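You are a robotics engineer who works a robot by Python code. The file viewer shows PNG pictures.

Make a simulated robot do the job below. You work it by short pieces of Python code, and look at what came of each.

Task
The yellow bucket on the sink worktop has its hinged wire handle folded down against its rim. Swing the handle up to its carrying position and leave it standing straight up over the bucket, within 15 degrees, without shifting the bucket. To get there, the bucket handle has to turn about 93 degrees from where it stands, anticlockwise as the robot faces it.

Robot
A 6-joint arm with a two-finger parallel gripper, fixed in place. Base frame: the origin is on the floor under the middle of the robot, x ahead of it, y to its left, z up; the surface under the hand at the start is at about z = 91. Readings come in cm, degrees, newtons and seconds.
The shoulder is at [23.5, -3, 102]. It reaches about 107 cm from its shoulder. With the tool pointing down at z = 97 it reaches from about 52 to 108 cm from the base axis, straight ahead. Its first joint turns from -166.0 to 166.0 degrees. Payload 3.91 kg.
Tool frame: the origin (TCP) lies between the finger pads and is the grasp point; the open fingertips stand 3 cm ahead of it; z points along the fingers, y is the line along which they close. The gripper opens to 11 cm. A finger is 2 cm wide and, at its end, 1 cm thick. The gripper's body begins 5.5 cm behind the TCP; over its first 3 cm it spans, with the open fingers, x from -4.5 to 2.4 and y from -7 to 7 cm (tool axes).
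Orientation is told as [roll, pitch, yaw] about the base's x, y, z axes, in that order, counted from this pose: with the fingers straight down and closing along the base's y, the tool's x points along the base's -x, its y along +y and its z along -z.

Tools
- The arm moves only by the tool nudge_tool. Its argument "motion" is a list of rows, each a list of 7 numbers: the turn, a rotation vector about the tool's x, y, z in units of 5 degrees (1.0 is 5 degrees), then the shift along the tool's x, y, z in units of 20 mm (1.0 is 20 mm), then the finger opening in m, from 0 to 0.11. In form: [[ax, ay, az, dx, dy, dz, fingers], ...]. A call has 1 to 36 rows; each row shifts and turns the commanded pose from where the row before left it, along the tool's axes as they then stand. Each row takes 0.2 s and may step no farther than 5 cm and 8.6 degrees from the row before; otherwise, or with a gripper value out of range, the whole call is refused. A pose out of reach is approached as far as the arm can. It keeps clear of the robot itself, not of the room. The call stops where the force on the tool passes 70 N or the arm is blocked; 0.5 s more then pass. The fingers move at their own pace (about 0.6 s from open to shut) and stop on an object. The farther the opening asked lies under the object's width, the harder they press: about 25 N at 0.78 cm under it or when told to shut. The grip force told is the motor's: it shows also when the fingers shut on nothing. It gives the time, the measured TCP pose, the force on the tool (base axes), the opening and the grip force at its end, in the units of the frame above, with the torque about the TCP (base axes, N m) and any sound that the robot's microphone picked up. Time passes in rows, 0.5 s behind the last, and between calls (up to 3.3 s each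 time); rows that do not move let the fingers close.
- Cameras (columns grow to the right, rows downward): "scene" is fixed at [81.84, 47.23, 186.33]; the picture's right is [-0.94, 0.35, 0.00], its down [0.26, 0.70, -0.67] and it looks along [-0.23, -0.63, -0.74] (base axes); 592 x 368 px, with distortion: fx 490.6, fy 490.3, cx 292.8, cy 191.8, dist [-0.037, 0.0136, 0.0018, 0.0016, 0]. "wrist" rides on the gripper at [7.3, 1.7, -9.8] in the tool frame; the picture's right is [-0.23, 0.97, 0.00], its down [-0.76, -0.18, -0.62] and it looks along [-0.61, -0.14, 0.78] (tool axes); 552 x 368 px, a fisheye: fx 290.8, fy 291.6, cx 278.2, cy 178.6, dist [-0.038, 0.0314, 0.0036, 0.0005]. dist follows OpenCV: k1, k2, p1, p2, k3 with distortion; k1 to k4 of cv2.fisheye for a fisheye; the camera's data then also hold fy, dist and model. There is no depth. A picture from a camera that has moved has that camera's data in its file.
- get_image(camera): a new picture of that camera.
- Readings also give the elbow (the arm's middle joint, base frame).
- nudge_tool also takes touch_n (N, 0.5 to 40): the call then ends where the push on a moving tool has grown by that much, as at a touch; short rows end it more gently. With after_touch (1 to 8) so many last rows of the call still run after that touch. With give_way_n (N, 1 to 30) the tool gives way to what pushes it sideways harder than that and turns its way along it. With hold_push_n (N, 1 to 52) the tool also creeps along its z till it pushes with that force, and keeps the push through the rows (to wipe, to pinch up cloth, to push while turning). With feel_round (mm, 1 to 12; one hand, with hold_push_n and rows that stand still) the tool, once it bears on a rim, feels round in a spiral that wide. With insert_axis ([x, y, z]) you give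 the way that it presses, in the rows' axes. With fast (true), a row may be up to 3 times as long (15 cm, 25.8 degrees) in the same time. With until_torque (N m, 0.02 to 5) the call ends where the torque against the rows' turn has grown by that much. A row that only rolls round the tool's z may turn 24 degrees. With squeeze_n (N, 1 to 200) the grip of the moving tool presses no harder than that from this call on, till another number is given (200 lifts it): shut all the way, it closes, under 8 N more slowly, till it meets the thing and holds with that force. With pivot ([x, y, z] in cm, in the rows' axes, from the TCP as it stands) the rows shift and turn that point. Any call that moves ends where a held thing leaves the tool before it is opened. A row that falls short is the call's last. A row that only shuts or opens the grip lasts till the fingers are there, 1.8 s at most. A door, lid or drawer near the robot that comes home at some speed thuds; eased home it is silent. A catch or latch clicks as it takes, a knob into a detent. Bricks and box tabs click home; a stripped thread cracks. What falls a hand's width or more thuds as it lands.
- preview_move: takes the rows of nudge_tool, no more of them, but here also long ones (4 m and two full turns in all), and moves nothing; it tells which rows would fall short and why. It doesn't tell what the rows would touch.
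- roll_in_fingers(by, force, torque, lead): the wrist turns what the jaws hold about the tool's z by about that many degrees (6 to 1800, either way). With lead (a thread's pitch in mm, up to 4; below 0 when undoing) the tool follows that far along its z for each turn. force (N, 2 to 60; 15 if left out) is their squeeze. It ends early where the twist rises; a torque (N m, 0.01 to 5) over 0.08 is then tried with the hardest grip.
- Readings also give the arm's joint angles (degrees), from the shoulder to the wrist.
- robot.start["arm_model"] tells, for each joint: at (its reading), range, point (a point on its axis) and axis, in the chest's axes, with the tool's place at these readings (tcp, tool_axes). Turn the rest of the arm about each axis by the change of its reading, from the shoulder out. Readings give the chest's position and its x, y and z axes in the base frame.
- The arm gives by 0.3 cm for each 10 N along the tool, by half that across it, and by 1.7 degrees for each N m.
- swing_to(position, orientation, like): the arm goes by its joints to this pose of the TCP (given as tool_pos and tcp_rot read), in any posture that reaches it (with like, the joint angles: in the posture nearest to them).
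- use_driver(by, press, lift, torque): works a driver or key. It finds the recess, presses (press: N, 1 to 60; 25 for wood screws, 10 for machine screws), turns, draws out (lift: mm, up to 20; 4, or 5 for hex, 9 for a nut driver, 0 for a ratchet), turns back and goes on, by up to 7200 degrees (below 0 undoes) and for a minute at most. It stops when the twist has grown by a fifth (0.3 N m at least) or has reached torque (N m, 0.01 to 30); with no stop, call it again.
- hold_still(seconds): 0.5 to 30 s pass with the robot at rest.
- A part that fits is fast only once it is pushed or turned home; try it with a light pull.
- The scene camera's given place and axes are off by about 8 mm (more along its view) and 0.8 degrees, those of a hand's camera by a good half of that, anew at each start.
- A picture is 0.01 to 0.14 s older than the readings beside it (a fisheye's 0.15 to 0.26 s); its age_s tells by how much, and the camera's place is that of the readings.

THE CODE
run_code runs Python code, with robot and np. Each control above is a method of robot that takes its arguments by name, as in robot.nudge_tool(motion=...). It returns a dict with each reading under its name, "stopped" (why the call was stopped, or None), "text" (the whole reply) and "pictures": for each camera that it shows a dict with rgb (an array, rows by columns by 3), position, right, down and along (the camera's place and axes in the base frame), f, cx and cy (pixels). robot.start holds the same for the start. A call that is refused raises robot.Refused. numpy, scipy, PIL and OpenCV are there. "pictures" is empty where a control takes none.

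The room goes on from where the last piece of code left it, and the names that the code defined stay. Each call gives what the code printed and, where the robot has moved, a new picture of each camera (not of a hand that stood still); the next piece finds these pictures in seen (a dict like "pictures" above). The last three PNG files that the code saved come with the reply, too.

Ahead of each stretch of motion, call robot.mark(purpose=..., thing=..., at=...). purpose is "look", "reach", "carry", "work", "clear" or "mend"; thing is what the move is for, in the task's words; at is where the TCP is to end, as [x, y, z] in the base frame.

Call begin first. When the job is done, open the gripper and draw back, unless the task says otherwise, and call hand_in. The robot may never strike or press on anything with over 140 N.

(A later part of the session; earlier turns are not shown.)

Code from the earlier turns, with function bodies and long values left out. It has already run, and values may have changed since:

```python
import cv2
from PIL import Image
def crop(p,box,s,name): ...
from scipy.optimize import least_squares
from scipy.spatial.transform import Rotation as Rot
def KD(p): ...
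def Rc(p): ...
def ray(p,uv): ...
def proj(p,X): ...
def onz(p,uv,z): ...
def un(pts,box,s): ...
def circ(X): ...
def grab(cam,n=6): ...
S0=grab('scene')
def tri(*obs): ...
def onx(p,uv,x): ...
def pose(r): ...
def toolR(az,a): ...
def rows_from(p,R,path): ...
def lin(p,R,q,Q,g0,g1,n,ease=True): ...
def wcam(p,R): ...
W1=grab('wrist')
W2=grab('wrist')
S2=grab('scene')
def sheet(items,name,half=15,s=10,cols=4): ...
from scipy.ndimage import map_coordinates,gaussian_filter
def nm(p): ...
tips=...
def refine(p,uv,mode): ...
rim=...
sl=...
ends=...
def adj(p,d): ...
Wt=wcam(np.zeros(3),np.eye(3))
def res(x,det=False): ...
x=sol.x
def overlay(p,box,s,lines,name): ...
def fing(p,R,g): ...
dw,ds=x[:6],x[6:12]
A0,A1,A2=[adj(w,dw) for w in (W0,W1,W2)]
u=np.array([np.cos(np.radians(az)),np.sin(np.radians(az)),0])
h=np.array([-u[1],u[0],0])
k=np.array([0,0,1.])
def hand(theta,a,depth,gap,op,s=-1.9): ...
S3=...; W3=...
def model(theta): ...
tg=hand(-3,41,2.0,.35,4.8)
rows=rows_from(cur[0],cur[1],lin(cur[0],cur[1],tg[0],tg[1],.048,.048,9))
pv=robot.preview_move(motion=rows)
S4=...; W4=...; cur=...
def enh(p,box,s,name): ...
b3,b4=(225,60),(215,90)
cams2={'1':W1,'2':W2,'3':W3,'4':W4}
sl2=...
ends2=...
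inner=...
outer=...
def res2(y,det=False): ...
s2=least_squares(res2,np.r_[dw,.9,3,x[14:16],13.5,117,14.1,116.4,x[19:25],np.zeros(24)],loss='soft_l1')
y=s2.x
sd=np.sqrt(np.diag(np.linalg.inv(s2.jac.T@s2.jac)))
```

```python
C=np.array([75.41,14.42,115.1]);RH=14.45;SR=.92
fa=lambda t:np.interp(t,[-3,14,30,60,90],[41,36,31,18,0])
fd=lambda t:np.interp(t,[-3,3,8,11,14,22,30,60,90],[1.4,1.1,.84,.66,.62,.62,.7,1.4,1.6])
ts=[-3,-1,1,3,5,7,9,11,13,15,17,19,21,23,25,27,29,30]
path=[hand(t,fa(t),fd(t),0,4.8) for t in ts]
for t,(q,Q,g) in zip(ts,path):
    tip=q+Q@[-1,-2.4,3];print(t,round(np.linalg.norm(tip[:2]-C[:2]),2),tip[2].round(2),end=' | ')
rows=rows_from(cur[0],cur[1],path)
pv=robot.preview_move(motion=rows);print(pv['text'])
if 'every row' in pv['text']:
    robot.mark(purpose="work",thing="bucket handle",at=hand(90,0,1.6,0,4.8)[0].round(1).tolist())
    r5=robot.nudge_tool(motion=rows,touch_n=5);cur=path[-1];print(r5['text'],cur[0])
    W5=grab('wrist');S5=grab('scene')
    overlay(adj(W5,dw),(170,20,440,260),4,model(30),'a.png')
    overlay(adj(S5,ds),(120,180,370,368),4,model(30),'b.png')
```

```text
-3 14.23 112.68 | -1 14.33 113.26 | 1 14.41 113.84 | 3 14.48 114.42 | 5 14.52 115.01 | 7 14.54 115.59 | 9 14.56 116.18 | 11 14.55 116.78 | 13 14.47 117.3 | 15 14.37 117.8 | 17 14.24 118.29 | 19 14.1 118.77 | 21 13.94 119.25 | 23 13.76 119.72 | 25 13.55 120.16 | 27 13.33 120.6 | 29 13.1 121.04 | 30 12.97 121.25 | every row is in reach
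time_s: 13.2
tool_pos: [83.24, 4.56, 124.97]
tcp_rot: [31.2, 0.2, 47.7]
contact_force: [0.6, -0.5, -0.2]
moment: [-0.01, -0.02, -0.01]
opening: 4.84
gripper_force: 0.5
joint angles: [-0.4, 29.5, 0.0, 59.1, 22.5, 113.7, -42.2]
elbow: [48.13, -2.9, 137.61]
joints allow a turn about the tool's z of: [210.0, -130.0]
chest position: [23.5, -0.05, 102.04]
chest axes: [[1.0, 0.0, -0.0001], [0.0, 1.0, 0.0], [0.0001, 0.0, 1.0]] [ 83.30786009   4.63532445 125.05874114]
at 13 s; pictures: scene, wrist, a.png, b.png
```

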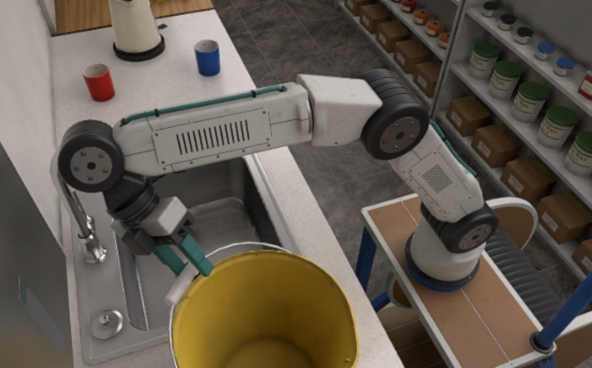

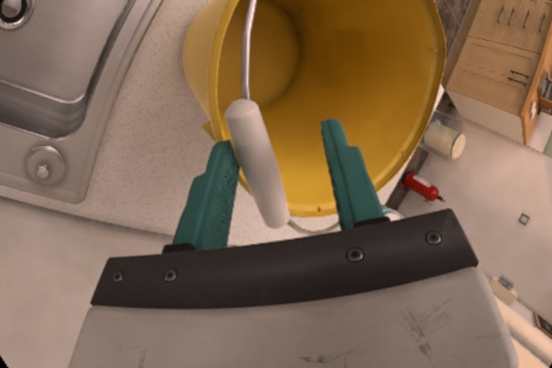

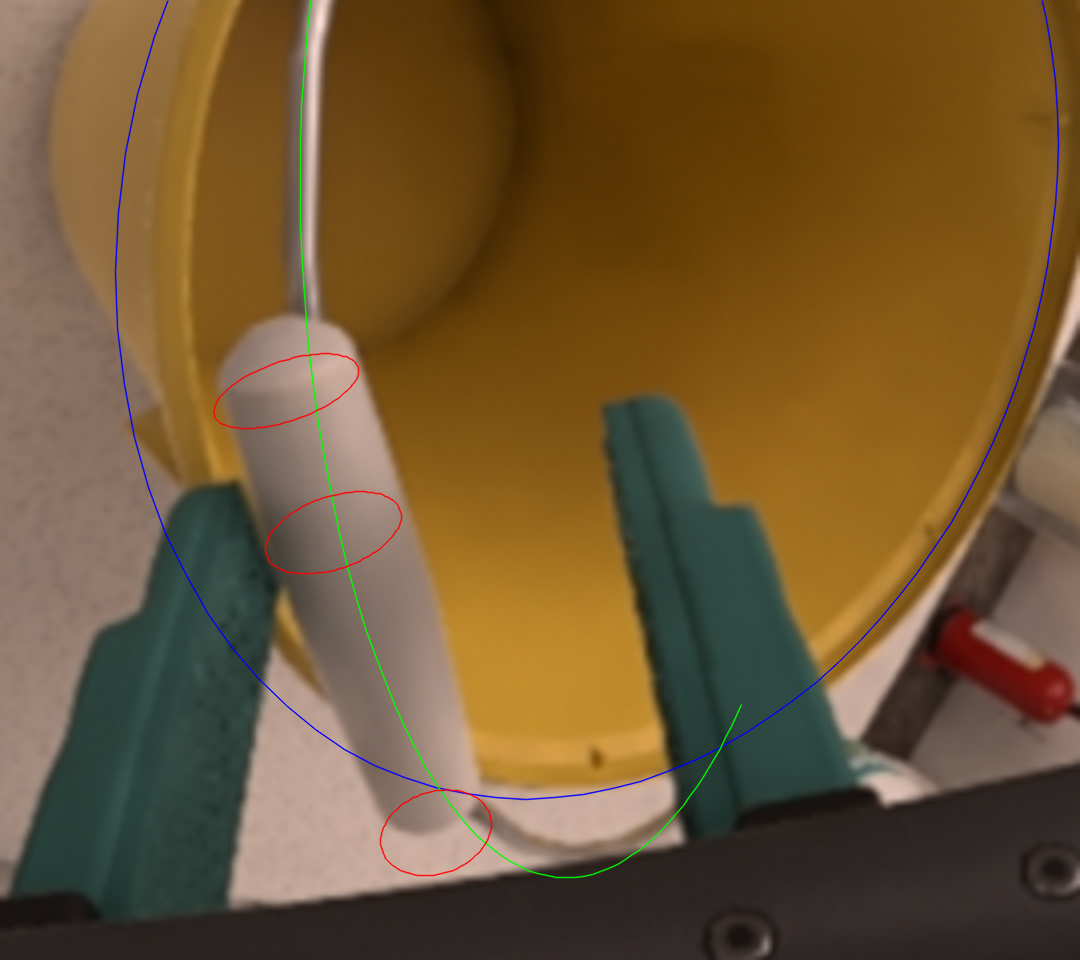

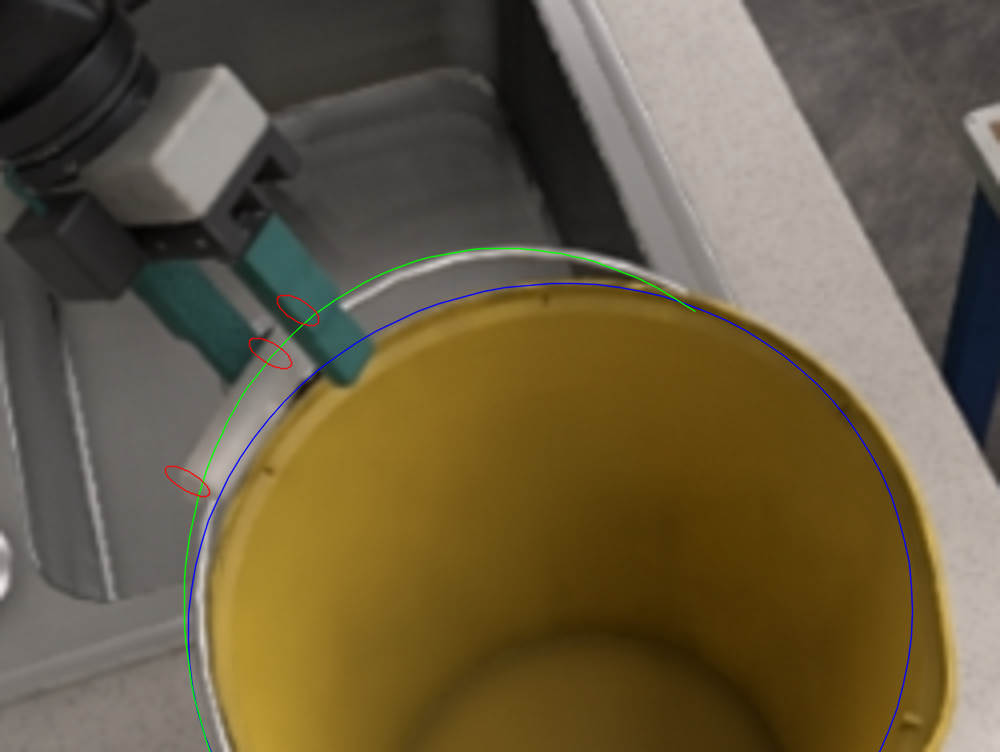

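```python
rr=robot.hold_still(seconds=1.0);print(rr['text'])
S5b=grab('scene');W5=grab('wrist')
def enh2(p,box,s,g=2.5):
    im=p['rgb'][box[1]:box[3],box[0]:box[2]]; im=np.clip((im-im.mean((0,1)))*g+128,0,255).astype(np.uint8)
    return np.array(Image.fromarray(im).resize((im.shape[1]*s,im.shape[0]*s),Image.BICUBIC))
Image.fromarray(np.vstack([enh2(S,(150,235,370,368),4,1.8) for S in (S3,S5b)])).save('a.png')
def shift(A,B,box,m=10):
    a=A['rgb'].mean(2).astype(np.float32);b=B['rgb'].mean(2).astype(np.float32)
    a=gaussian_filter(a,.8)-gaussian_filter(a,4);b=gaussian_filter(b,.8)-gaussian_filter(b,4)
    b=np.pad(b,m,mode='edge')
    t=a[box[1]:box[3],box[0]:box[2]];w=b[box[1]:box[3]+2*m,box[0]:box[2]+2*m]
    c=cv2.matchTemplate(w,t,cv2.TM_CCOEFF_NORMED);c=cv2.resize(c,None,fx=10,fy=10,interpolation=cv2.INTER_CUBIC)
    j=np.unravel_index(c.argmax(),c.shape);return (np.array(j[::-1])+.5)/10-.5-m,round(float(c.max()),2)
for n_,bx in (('floor',(222,330,305,360)),('spout',(332,345,356,364)),('right mark',(318,272,334,288)),('top mark',(244,247,260,258)),('near mark',(177,290,188,301)),('plug',(90,305,125,340))):
    print(n_,shift(S3,S5b,bx),shift(S5,S5b,bx))
crop(W5,(170,0,470,260),4,'b.png')
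```

```text
time_s: 14.2
tool_pos: [83.24, 4.55, 124.96]
tcp_rot: [31.2, 0.2, 47.7]
contact_force: [0.1, -0.2, -0.8]
mean force: [-0.15, -0.38, -0.43]
moment: [0.03, -0.04, -0.04]
opening: 4.84
gripper_force: 0.3
joint angles: [-0.4, 29.5, 0.0, 59.1, 22.5, 113.7, -42.2]
elbow: [48.13, -2.9, 137.61]
chest position: [23.5, -0.05, 102.04]
chest axes: [[1.0, 0.0, -0.0001], [0.0, 1.0, 0.0], [0.0001, 0.0, 1.0]]
floor (array([4.35, 1.75]), 0.94) (array([-0.05,  0.05]), 1.0)
spout (array([5.65, 2.55]), 0.99) (array([-0.15,  0.15]), 1.0)
right mark (array([4.55, 1.45]), 1.0) (array([-0.45, -0.45]), 1.02)
top mark (array([-1.45,  2.45]), 0.82) (array([ 0.25, -0.05]), 1.0)
near mark (array([5.35, 2.25]), 0.88) (array([-0.35,  0.35]), 1.01)
plug (array([0.05, 0.05]), 0.99) (array([0.05, 0.05]), 1.0)
at 14 s; pictures: scene, wrist, a.png, b.png
```

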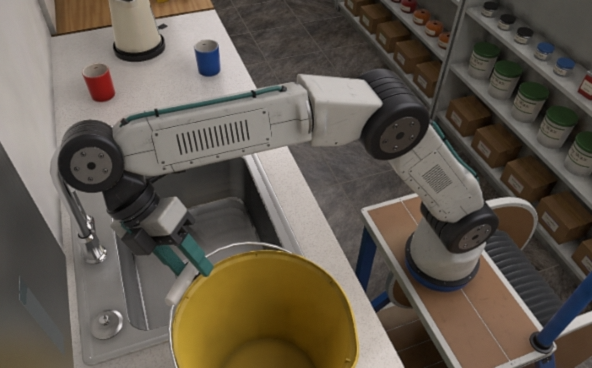

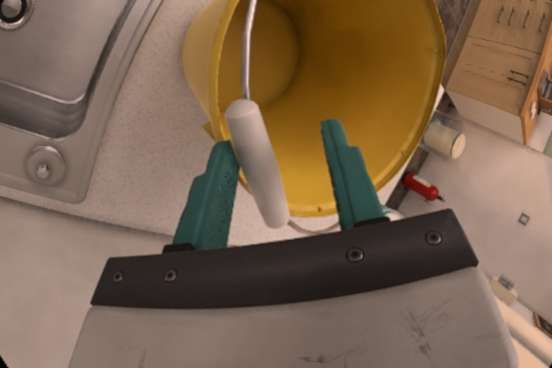

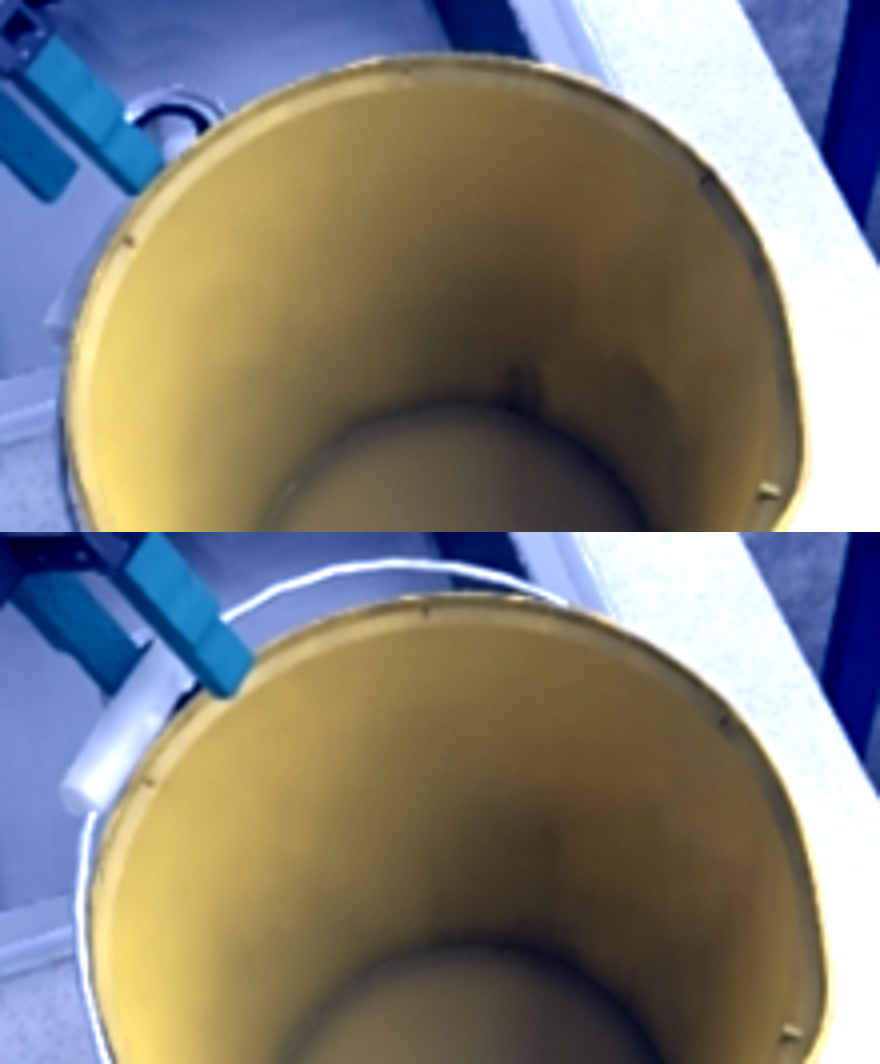

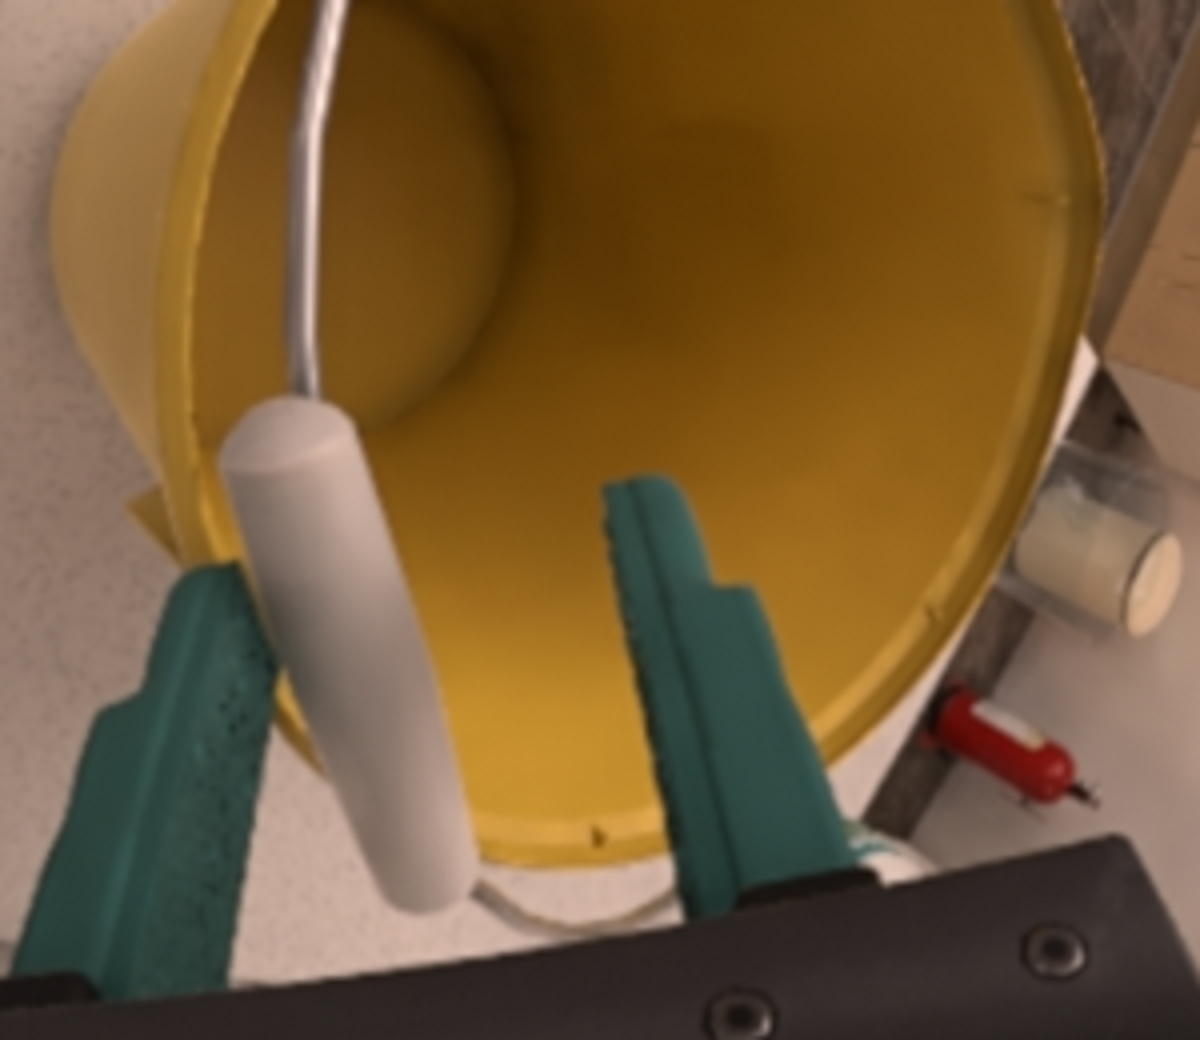

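```python
AS=adj(S3,ds)
for uv,d,z in (((342,357.5),(5.8,2.4),116.3),((181.5,295),(5.5,2.1),116.2),((326,280),(5.0,1.9),116.2),((263,338),(4.4,1.7),91.5)):
    a,b=onz(AS,[uv,np.add(uv,d)],z);print(a.round(2),(b-a).round(2),((b-a)@u).round(2),((b-a)@h).round(2))
A5=adj(W5,y[:6]);b5=(170,0)
ed=np.r_[refine(W5,un([(228,510),(252,590),(300,715),(345,815),(378,880)],b5,4),'y'),refine(W5,un([(368,460),(400,560),(432,660),(460,755),(476,825)],b5,4),'y')]
en=un([(288,437),(430,872)],b5,4)
def f5(v):
    a=np.radians(v[3]);hh=np.array([-np.sin(a),np.cos(a),0]);d=ray(A5,ed);n=np.cross(d,hh);n/=np.linalg.norm(n,axis=1)[:,None];V=v[:3]-A5['position']
    return np.r_[(np.abs(n@V)-y[18])/np.linalg.norm(V)*290,(proj(A5,[v[:3]-y[19]*hh,v[:3]+y[19]*hh])-en).ravel()]
s5=least_squares(f5,[84,6.5,122,-42]);v=s5.x;print(v.round(2),s5.fun.round(1),'tool',((v[:3]-cur[0])@cur[1]).round(2))
print('far end',tri((A5,en[1]),(AS,un([(80,798-532)],(150,235),4))))
print('rel old C',((v[:3]-C)@np.array([u,h,k]).T).round(2))
```

```text
[ 65.17  23.32 116.3 ] [-0.66  0.62  0.  ] -0.9 0.01
[ 85.34   5.21 116.2 ] [-0.76  0.66  0.  ] -1.01 -0.02
[ 62.36  10.35 116.2 ] [-0.64  0.6   0.  ] -0.88 0.02
[72.56  5.61 91.5 ] [-0.73  0.65  0.  ] -0.98 -0.02
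[ 84.37   6.14 121.64 -41.86] [ 0.1  1.7  3.1  0.3 -0.8 -0.1  0.6  1.7  0.8 -0.5 -1.7 -0.2  0.2  1.3] tool [-1.83 -1.57  3.05]
far end (array([ 86.97,   8.98, 121.76]), [0.02, 0.02])
rel old C [12.2  -0.07  6.54]
at 14 s; pictures: none, as the robot has not moved
```

```python
Sv=np.array([84.32,6.08,121.68]);Q=cur[1]
loc=(Sv-cur[0])@Q;print(loc)
q=cur[0]+Q@np.array([0,loc[1],loc[2]-1.2])
path=[]
for sy,sz in ((.2,.15),(.45,.5),(.75,.85),(1,1)):
    path.append((cur[0]+Q@np.array([0,loc[1]*sy,(loc[2]-1.2)*sz]),Q,{.2:.048,.45:.042,.75:.034,1:.026}[sy]))
path.append((q,Q,0.))
robot.mark(purpose="reach",thing="bucket handle",at=q.round(1).tolist())
r6=robot.nudge_tool(motion=rows_from(cur[0],Q,path),squeeze_n=18);cur=path[-1];print(r6['text'],q)
W6=grab('wrist');S6=grab('scene')
def chk(S):
    for n_,bx in (('floor',(222,330,305,360)),('spout',(332,345,356,364)),('right mark',(316,270,336,290)),('near mark',(177,290,188,301))): print(n_,shift(S3,S,bx))
chk(S6);crop(W6,(170,0,470,260),4,'b.png');crop(S6,(120,180,370,368),4,'a.png')
```

```text
[-1.74931673 -1.54583646  3.01292001]
time_s: 16.2
tool_pos: [83.69, 4.34, 122.57]
tcp_rot: [30.8, 0.0, 47.6]
contact_force: [0.9, 0.2, 0.7]
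moment: [0.0, 0.0, 0.01]
opening: 0.07
gripper_force: 0.0
joint angles: [-0.2, 29.5, 0.0, 62.1, 21.6, 110.6, -43.8]
elbow: [48.36, -2.76, 137.36]
joints allow a turn about the tool's z of: [210.0, -120.0]
chest position: [23.5, -0.05, 102.04]
chest axes: [[1.0, 0.0, -0.0001], [0.0, 1.0, 0.0], [0.0001, 0.0, 1.0]] [ 83.59683069   4.37145803 122.70860076]
floor (array([10.35,  4.55]), 0.94)
spout (array([-7.65, -6.45]), 0.63)
right mark (array([10.35,  1.25]), 0.96)
near mark (array([-10.35,  -3.55]), 0.55)
at 16 s; pictures: scene, wrist, b.png, a.png
```

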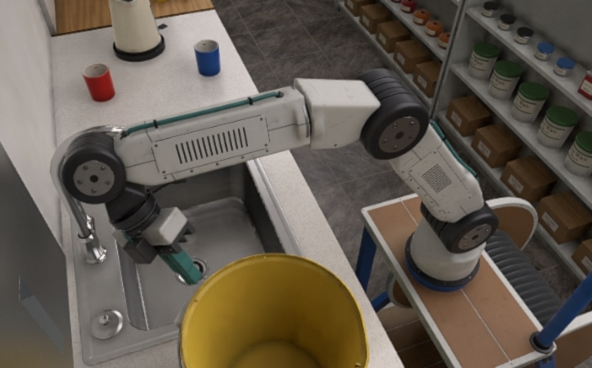

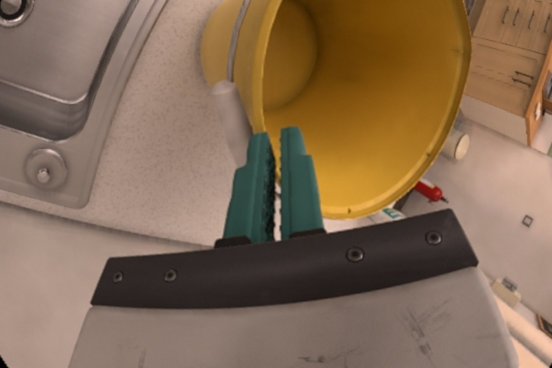

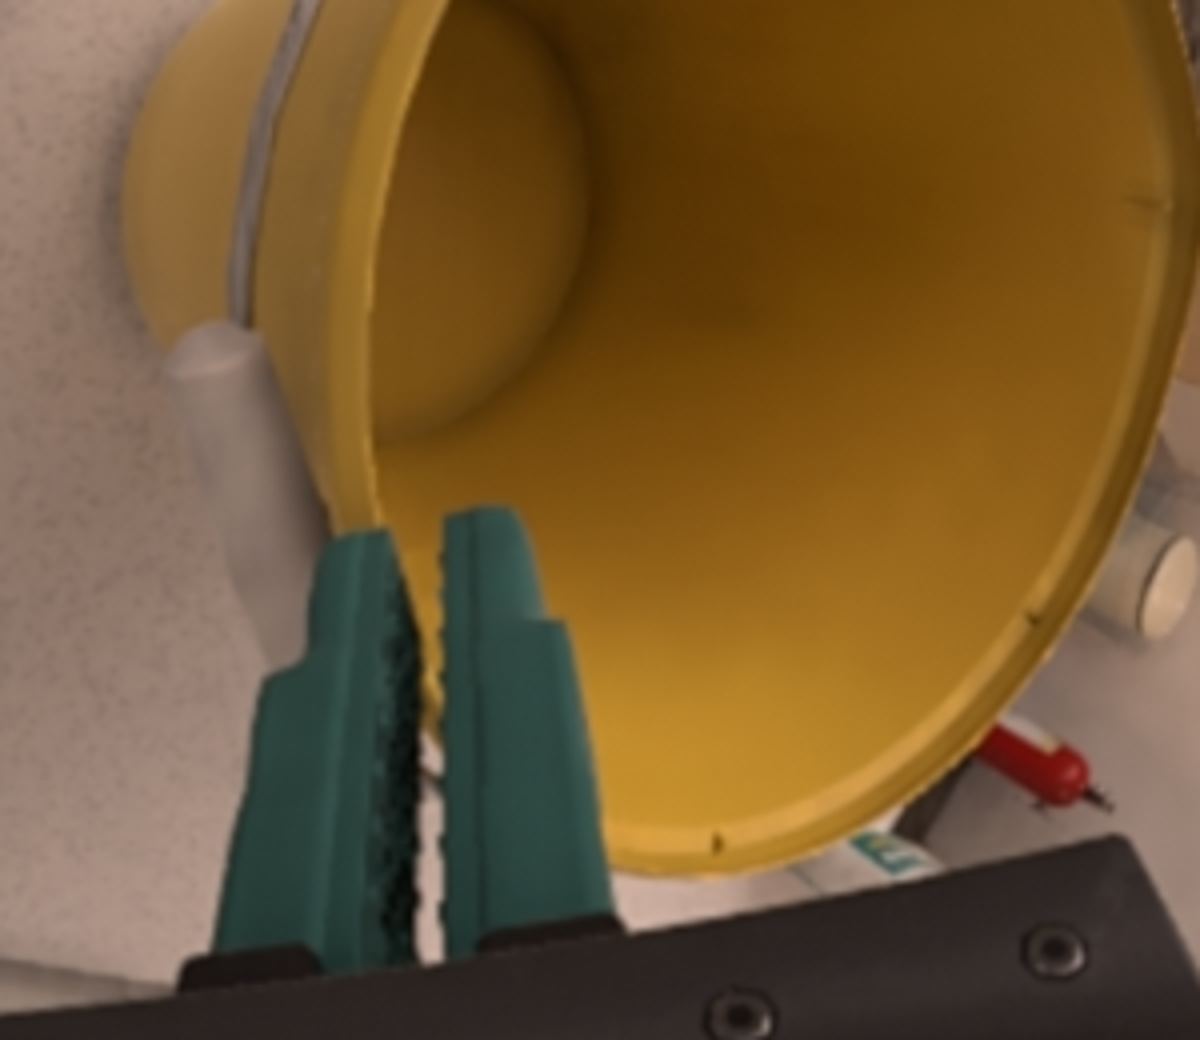

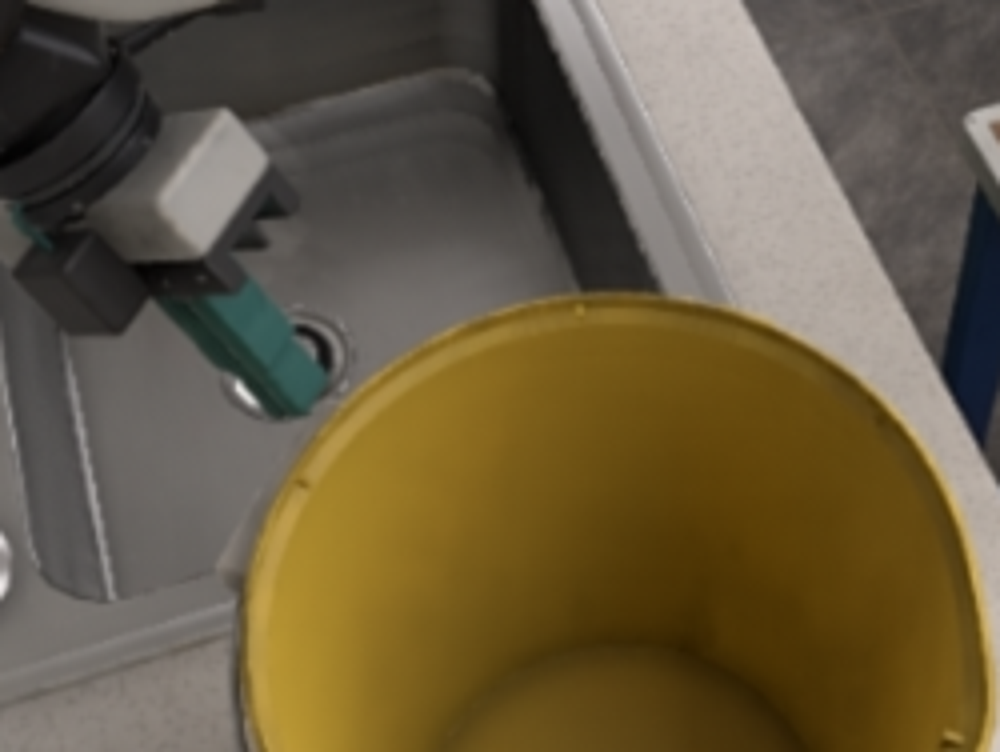

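```python
def shift2(A,B,box,g,m=5):
    f=lambda P:(lambda a:gaussian_filter(a,.8)-gaussian_filter(a,4))(P['rgb'].mean(2))
    a,b=f(A),f(B);yy,xx=np.mgrid[box[1]:box[3],box[0]:box[2]];t=a[yy,xx].ravel();best=(-2,0,0)
    for st,mm in ((.5,m),(.1,.5)):
        for dx in np.arange(g[0]-mm,g[0]+mm+.01,st):
            for dy in np.arange(g[1]-mm,g[1]+mm+.01,st):
                c=np.corrcoef(t,map_coordinates(b,[yy.ravel()+dy,xx.ravel()+dx],order=1,mode='nearest'))[0,1]
                if c>best[0]:best=(c,dx,dy)
        g=best[1:]
    return np.array(g),best[0]
def chk(S,g,m=5):
    for n_,bx,uv,z,sc in (('floor',(222,330,305,358),(263,338),91.5,.8),('spout',(334,345,356,361),(342,357),116.3,1.1),('right',(316,270,336,290),(326,280),116.2,1),('near',(177,290,188,301),(181.5,295),116.2,1)):
        d,c=shift2(S3,S,bx,np.array(g)*sc,m);a,b=onz(AS,[uv,uv+d],z);print(n_,d.round(1),round(c,2),'u,h',((b-a)@u).round(2),((b-a)@h).round(2))
chk(S6,(14,6))
Ay={kk:adj(adj(vv,y[:6]),y[20+6*i:26+6*i]) for i,(kk,vv) in enumerate(cams2.items())}
wire={'1':un([(300,110),(255,165),(215,230),(185,300),(165,385),(163,470),(178,560)],(270,0),4),'2':un([(289,10),(262,75),(238,160),(226,250),(224,325)],(220,0),4),
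'3':un([(268,5),(250,65),(236,140),(227,215)],(190,0),3),'4':un([(394,5),(362,90),(346,200),(338,330)],(170,20),4)}
for kk,uv in wire.items():
    for z in (114.2,114.6):
        X=onz(Ay[kk],uv,z)[:,:2]-y[8:10];print(kk,z,'r',np.hypot(*X.T).round(2),'az',np.degrees(np.arctan2(X[:,1],X[:,0])).round())
print('tap tip',tri((AS,(160,175)),(A1,(100,158))),'tap top',onx(AS,[(105,127)],93))
d=ray(AS,[(105,126),(140,133),(65,142)]);print(AS['position']+d*((-28-AS['position'][1])/d[:,1])[:,None])
print('bottle',onz(A1,[(505,62)],91),'sponge',onz(A0,[(510,20)],93))
C0=C.copy();Cn=C0-2.55*u
for azw in (-68,-74,-80):
    for a in (50,55,60,65):
        uw=np.array([np.cos(np.radians(azw)),np.sin(np.radians(azw)),0]);Q=toolR(azw,a);Wp=Cn+14.5*uw;Wp[2]=114.4
        q=Wp-Q[:,2]*5
        print(azw,a,(q-20.5*Q[:,2]).round(1),robot.preview_move(motion=rows_from(cur[0],cur[1],lin(cur[0],cur[1],q,Q,0,.012,8)))['text'][:90])
```

```text
floor [11.4  4.7] 0.96 u,h -2.55 0.01
spout [16.1  7.1] 0.99 u,h -2.52 0.1
right [15.2  6.5] 0.99 u,h -2.7 0.18
near [13.5  5.5] 0.97 u,h -2.49 0.01
1 114.2 r [14.46 14.41 14.42 14.44 14.46 14.42 14.43] az [-128. -119. -110. -101.  -90.  -79.  -67.]
1 114.6 r [14.6  14.56 14.56 14.59 14.59 14.52 14.49] az [-127. -119. -110. -101.  -91.  -80.  -68.]
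2 114.2 r [14.41 14.43 14.45 14.44 14.44] az [-87. -82. -74. -67. -61.]
2 114.6 r [14.58 14.61 14.63 14.62 14.61] az [-87. -81. -74. -67. -61.]
3 114.2 r [14.28 14.29 14.29 14.35] az [-79. -74. -68. -62.]
3 114.6 r [14.53 14.55 14.55 14.61] az [-79. -74. -68. -62.]
4 114.2 r [14.17 14.34 14.33 14.34] az [-77. -73. -68. -62.]
4 114.6 r [14.46 14.62 14.62 14.62] az [-77. -73. -68. -62.]
tap tip (array([ 84.48, -28.06, 110.99]), [0.61, 0.61]) tap top [[ 93.         -41.72562434 114.94458767]]
[[ 91.36024431 -28.         126.19998663]
 [ 85.67181137 -28.         122.74552591]
 [ 99.02810687 -28.         124.55286605]]
bottle [[65.08606828 64.67698106 91.        ]] sponge [[66.68141015 44.24459439 93.        ]]
-68 50 [ 86.3 -15.4 130.8] every row is in reach
-68 55 [ 86.8 -16.7 129. ] every row is in reach
-68 60 [ 87.2 -17.8 127.2] every row is in reach
-68 65 [ 87.6 -18.7 125.2] every row is in reach
-74 50 [ 82.9 -16.6 130.8] every row is in reach
-74 55 [ 83.3 -17.9 129. ] every row is in reach
-74 60 [ 83.6 -19.  127.2] every row is in reach
-74 65 [ 83.9 -20.  125.2] every row is in reach
-80 50 [ 79.4 -17.4 130.8] every row is in reach
-80 55 [ 79.7 -18.7 129. ] every row is in reach
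-80 60 [ 79.9 -19.9 127.2] every row is in reach
-80 65 [ 80.1 -20.9 125.2] every row is in reach
at 16 s; pictures: scene, wrist
```

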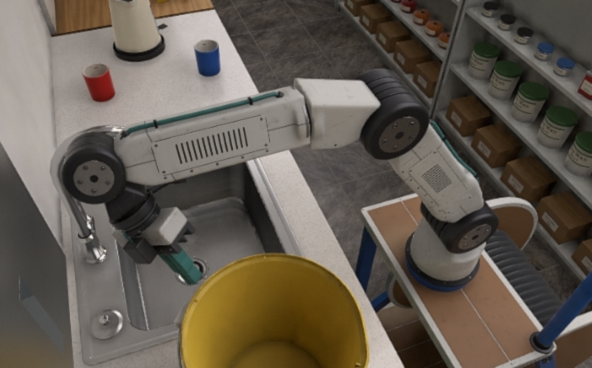

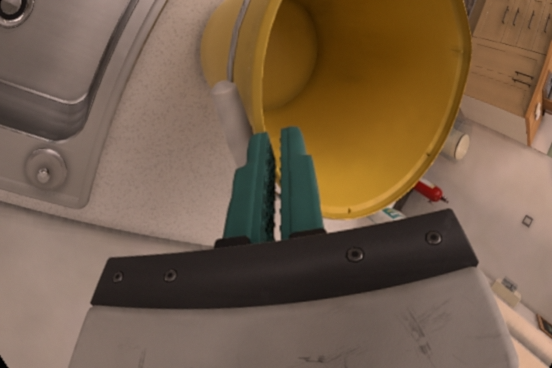

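```python
def endR(theta):
    t=np.radians(theta);e=u*np.cos(t)+k*np.sin(t);z=u*np.sin(t)-k*np.cos(t)
    return np.c_[e,np.cross(z,e),z]
def endhand(theta,Cc,R=14.55,off=.55,depth=1.2,g=.11):
    Q=endR(theta);return Cc+Q[:,0]*(R+off)+Q[:,2]*(depth-3),Q,g
C0=np.array([75.41,14.42,115.2]);Cn=C0-2.53*u
st=endhand(-3,Cn,depth=-5);gr=endhand(-3,Cn);print(st[0],gr[0])
n=18
path=lin(cur[0],cur[1],st[0],st[1],.012,.11,n)
path=[(p+k*1.5*np.sin(np.pi*(i+1)/n),R,g) for i,(p,R,g) in enumerate(path)]
print('lowest tip',min((p+R@[sx,sy*(g*50+1),3])[2] for p,R,g in path for sx in(-1,1) for sy in(-1,1)))
rows=rows_from(cur[0],cur[1],path);print(max(np.linalg.norm(r_[:3])*5 for r_ in rows))
allp=path+[gr]+[endhand(t,C0) for t in np.linspace(5,92,12)]
allp.append((allp[-1][0]+8*k-4*u,allp[-1][1],.11))
print(robot.preview_move(motion=rows_from(cur[0],cur[1],allp))['text'])
T=adj(Wt,y[:6]);print(proj(T,[[1,-2.39,3],[.9,-2.39,3],[-.9,-2.39,3],[-1,-2.39,3]]),un([(25,478),(91,648)],b3,6))
# joint path by own IK
am=robot.start['arm_model'];ch=np.array(robot.start['chest position'])
def fk(qd):
    R=np.eye(3);t=np.zeros(3);P_=[]
    for i in range(7):
        pt=np.array(am['point'][i]);P_.append(R@pt+t+ch)
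        if i==2: continue
        Ri=Rot.from_rotvec(np.array(am['axis'][i])*np.radians(qd[i]-am['at'][i])).as_matrix()
        t=t+R@(pt-Ri@pt);R=R@Ri
    return R@np.array(am['tcp'])+t+ch,R@np.array(am['tool_axes']).T,P_
def ik(p,Q,q0):
    f=lambda qq:(lambda a:np.r_[a[0]-p,Rot.from_matrix(a[1].T@Q).as_rotvec(degrees=True),qq[2]])(fk(qq))
    return least_squares(f,q0).x
qq=np.array(r6['joint angles'])
for i,(p,Q,g) in enumerate(allp):
    qq=ik(p,Q,qq)
    if i%3==0 or i>29: print(i,qq.round(),fk(qq)[2][5].round())
```

```text
[ 84.98628415   5.67565094 122.39876334] [ 84.746668     5.89445055 116.20726022]
lowest tip 119.35053877826148
7.747586991651025
every row is in reach
[[229.68612495 137.4131756 ]
 [230.2624065  138.97620298]
 [240.19087029 165.57275167]
 [240.71665633 166.96414126]] [[228.75       139.25      ]
 [239.75       167.58333333]]
0 [ -0.  30.  -0.  62.  22. 111. -44.] [ 91.  -3. 141.]
3 [ -1.  30.  -0.  60.  18. 112. -54.] [ 91.  -1. 142.]
6 [ -3.  29.   0.  59.  13. 111. -73.] [ 91.   1. 143.]
9 [ -5.  27.   0.  61.   7. 106. -94.] [ 90.   3. 144.]
12 [  -7.   24.   -0.   65.    4.   98. -114.] [ 88.   5. 144.]
15 [  -7.   22.    0.   69.    2.   92. -127.] [ 86.   5. 143.]
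18 [  -8.   21.    0.   79.    2.   81. -130.] [ 86.   5. 137.]
21 [ -13.   15.    0.   82.  -18.   72. -120.] [ 80.  10. 141.]
24 [ -23.    7.   -0.   92.  -44.   67. -101.] [ 72.  18. 142.]
27 [-34.   3.  -0. 102. -72.  72. -80.] [ 64.  25. 137.]
30 [-43.   5.  -0. 111. -94.  87. -64.] [ 59.  30. 130.]
31 [-48.   2.   0. 104. -92.  91. -75.] [ 56.  33. 138.]
at 16 s; pictures: scene, wrist
```

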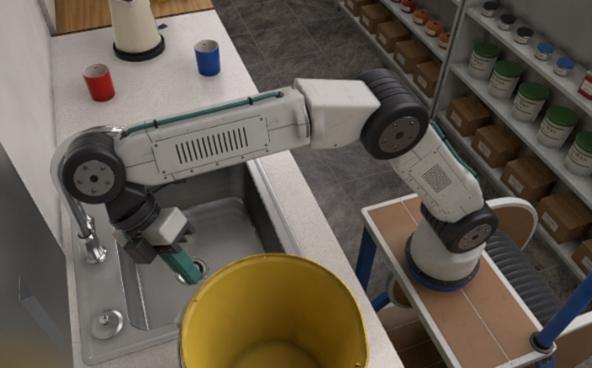

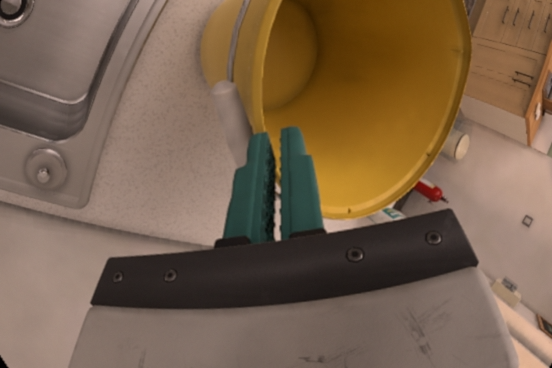

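```python
print(tri((AS,(63,343)),(A0,(533,292))))
n=18
path=lin(cur[0],cur[1],st[0],st[1],.015,.11,n)
path=[(p+np.array([-2.5,0,1.2])*np.sin(np.pi*(g-.015)/.095),R,min(g,.11)) for p,R,g in path]
robot.mark(purpose="mend",thing="bucket handle",at=gr[0].round(1).tolist())
r7=robot.nudge_tool(motion=rows_from(cur[0],cur[1],path));cur=path[-1];print(r7['text'],cur[0])
W7=grab('wrist');S7=grab('scene')
def model(theta,Cc,RH=14.55):
    t=np.radians(theta);e=u*np.cos(t)+k*np.sin(t);ph=np.linspace(0,2*np.pi,90)[:,None]
    L=[(Cc+k*2.0+13.6*(u*np.cos(ph)+h*np.sin(ph)),(0,0,255)),(Cc+RH*(h*np.cos(ph/2)+e*np.sin(ph/2)),(0,255,0))]
    for s in(-4.05,4.05):L.append((Cc+RH*e+s*h+SR*(u*np.cos(ph)+k*np.sin(ph)),(255,0,0)))
    return L
overlay(adj(W7,y[:6]),(150,40,430,220),4,model(-3,Cn),'a.png')
overlay(adj(W6,y[:6]),(170,0,470,260),4,model(-3,Cn),'b.png')
enh(W7,(200,70,360,170),7,'c.png')
```

```text
(array([ 96.62,  21.21, 140.71]), [0.14, 0.14])
time_s: 20.1
tool_pos: [85.1, 5.59, 122.44]
tcp_rot: [0.1, -2.9, 137.6]
contact_force: [0.0, -0.1, 1.6]
moment: [0.02, 0.0, -0.02]
opening: 10.96
gripper_force: 0.1
joint angles: [-7.2, 21.6, 0.0, 70.7, 2.1, 89.6, -130.5]
elbow: [42.91, -0.59, 140.44]
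joints allow a turn about the tool's z of: [300.0, -40.0]
chest position: [23.5, -0.05, 102.04]
chest axes: [[1.0, 0.0, -0.0001], [0.0, 1.0, 0.0], [0.0001, 0.0, 1.0]] [ 84.98628415   5.67565094 122.39876334]
at 20 s; pictures: scene, wrist, a.png, b.png, c.png
```

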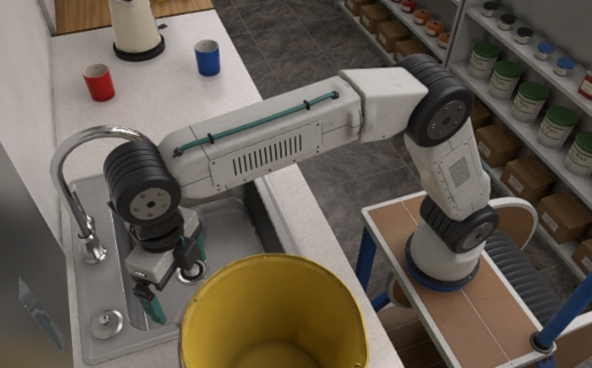

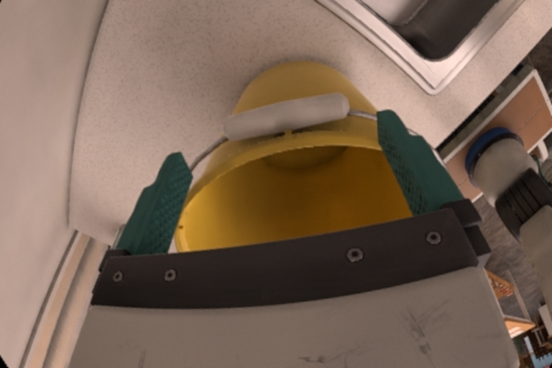

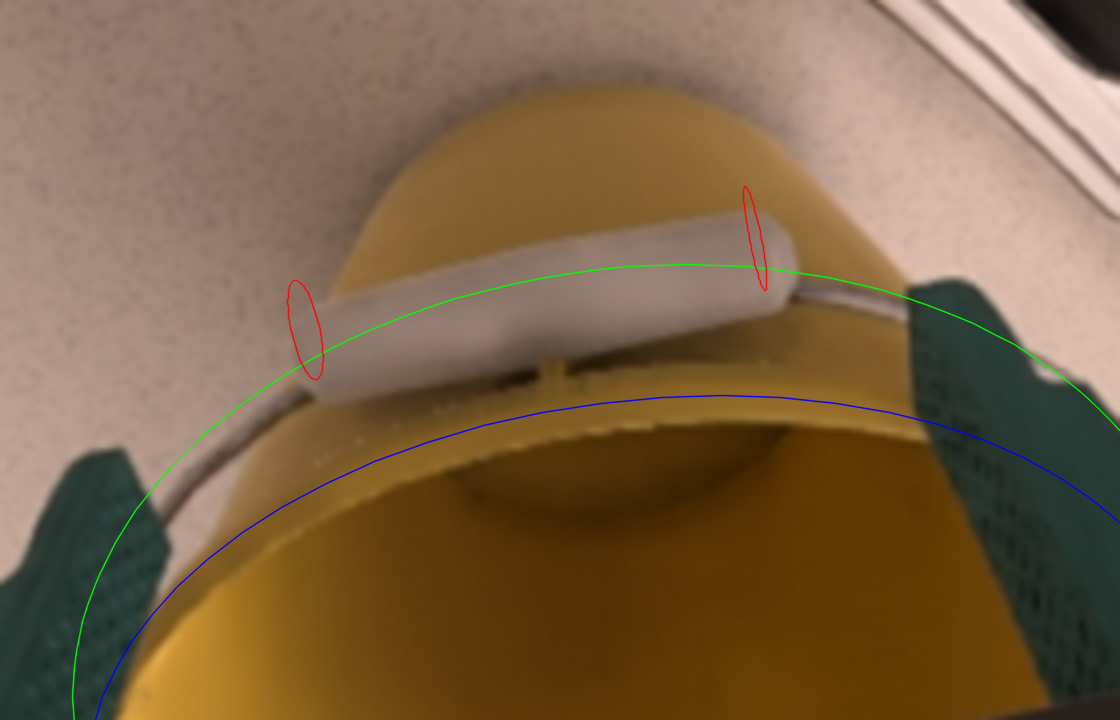

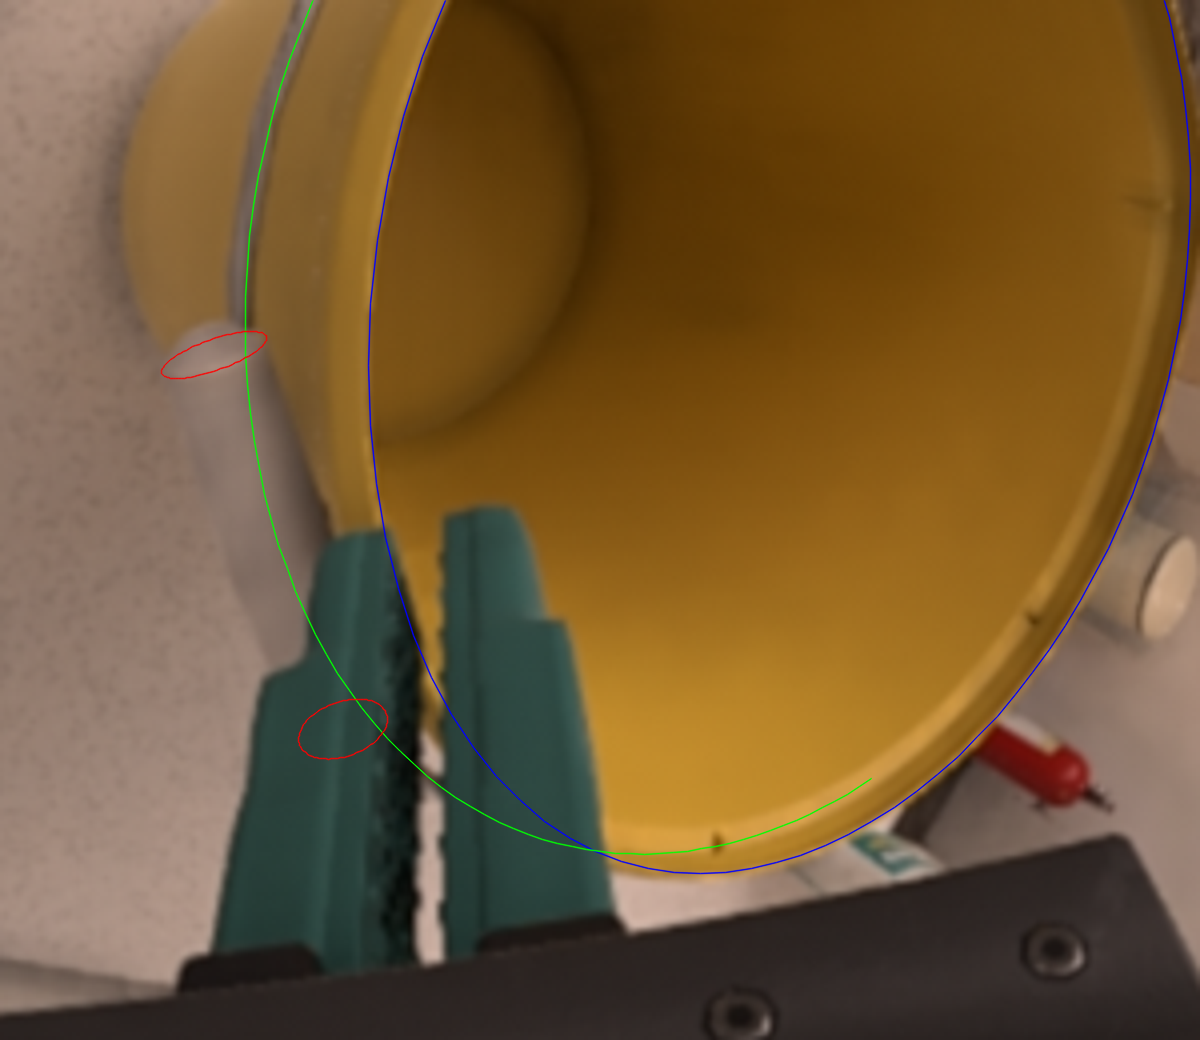

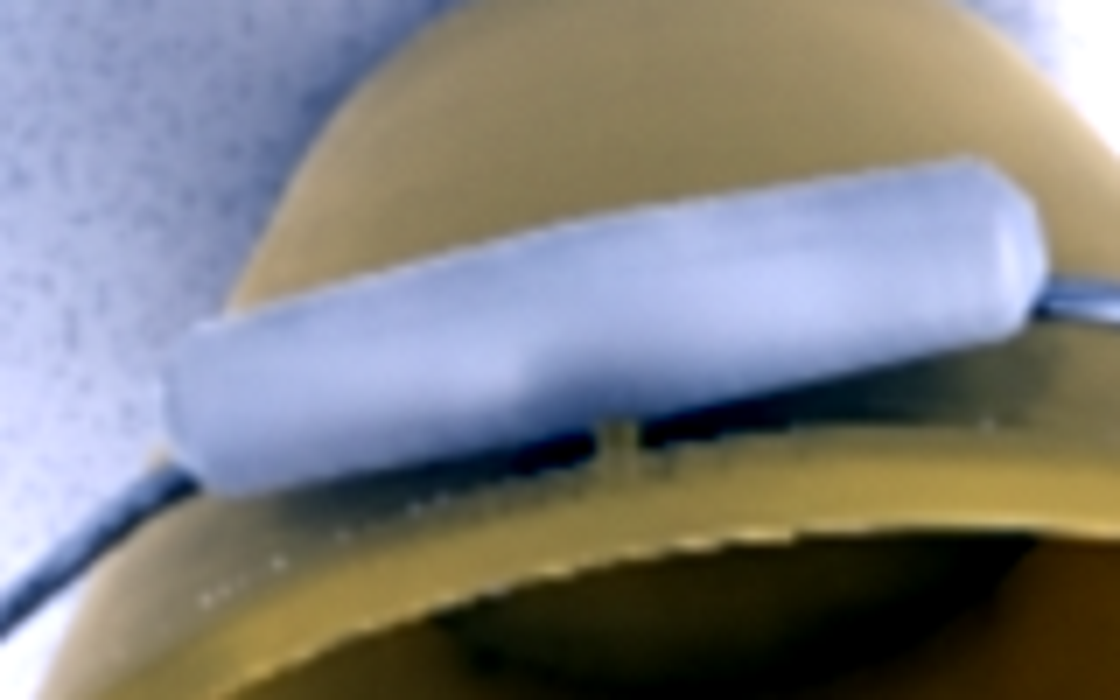

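```python
bC=sheet([(W3,(45,186)),(W4,(15,226)),(W5,(43,171)),(W6,(43,174)),(W3,(437,151)),(W5,(403,152)),(W6,(428,154)),(W5,(319,208)),(W6,(349,210)),(W7,(183,228)),(W3,(461,47)),(W6,(458,50))],'a.png')
bD=sheet([(S0,(289,97)),(S0,(264,55)),(S2,(181,244)),(S2,(152,240)),(S3,(183,276)),(S3,(161,279)),(S4,(201,293)),(S5,(205,269)),(S7,(159,317)),(S7,(203,253)),(W7,(183,165)),(W7,(385,128))],'b.png',half=20,s=7)
enh(W6,(200,60,300,190),8,'c.png')
```

```text
at 20 s; pictures: a.png, b.png, c.png
```

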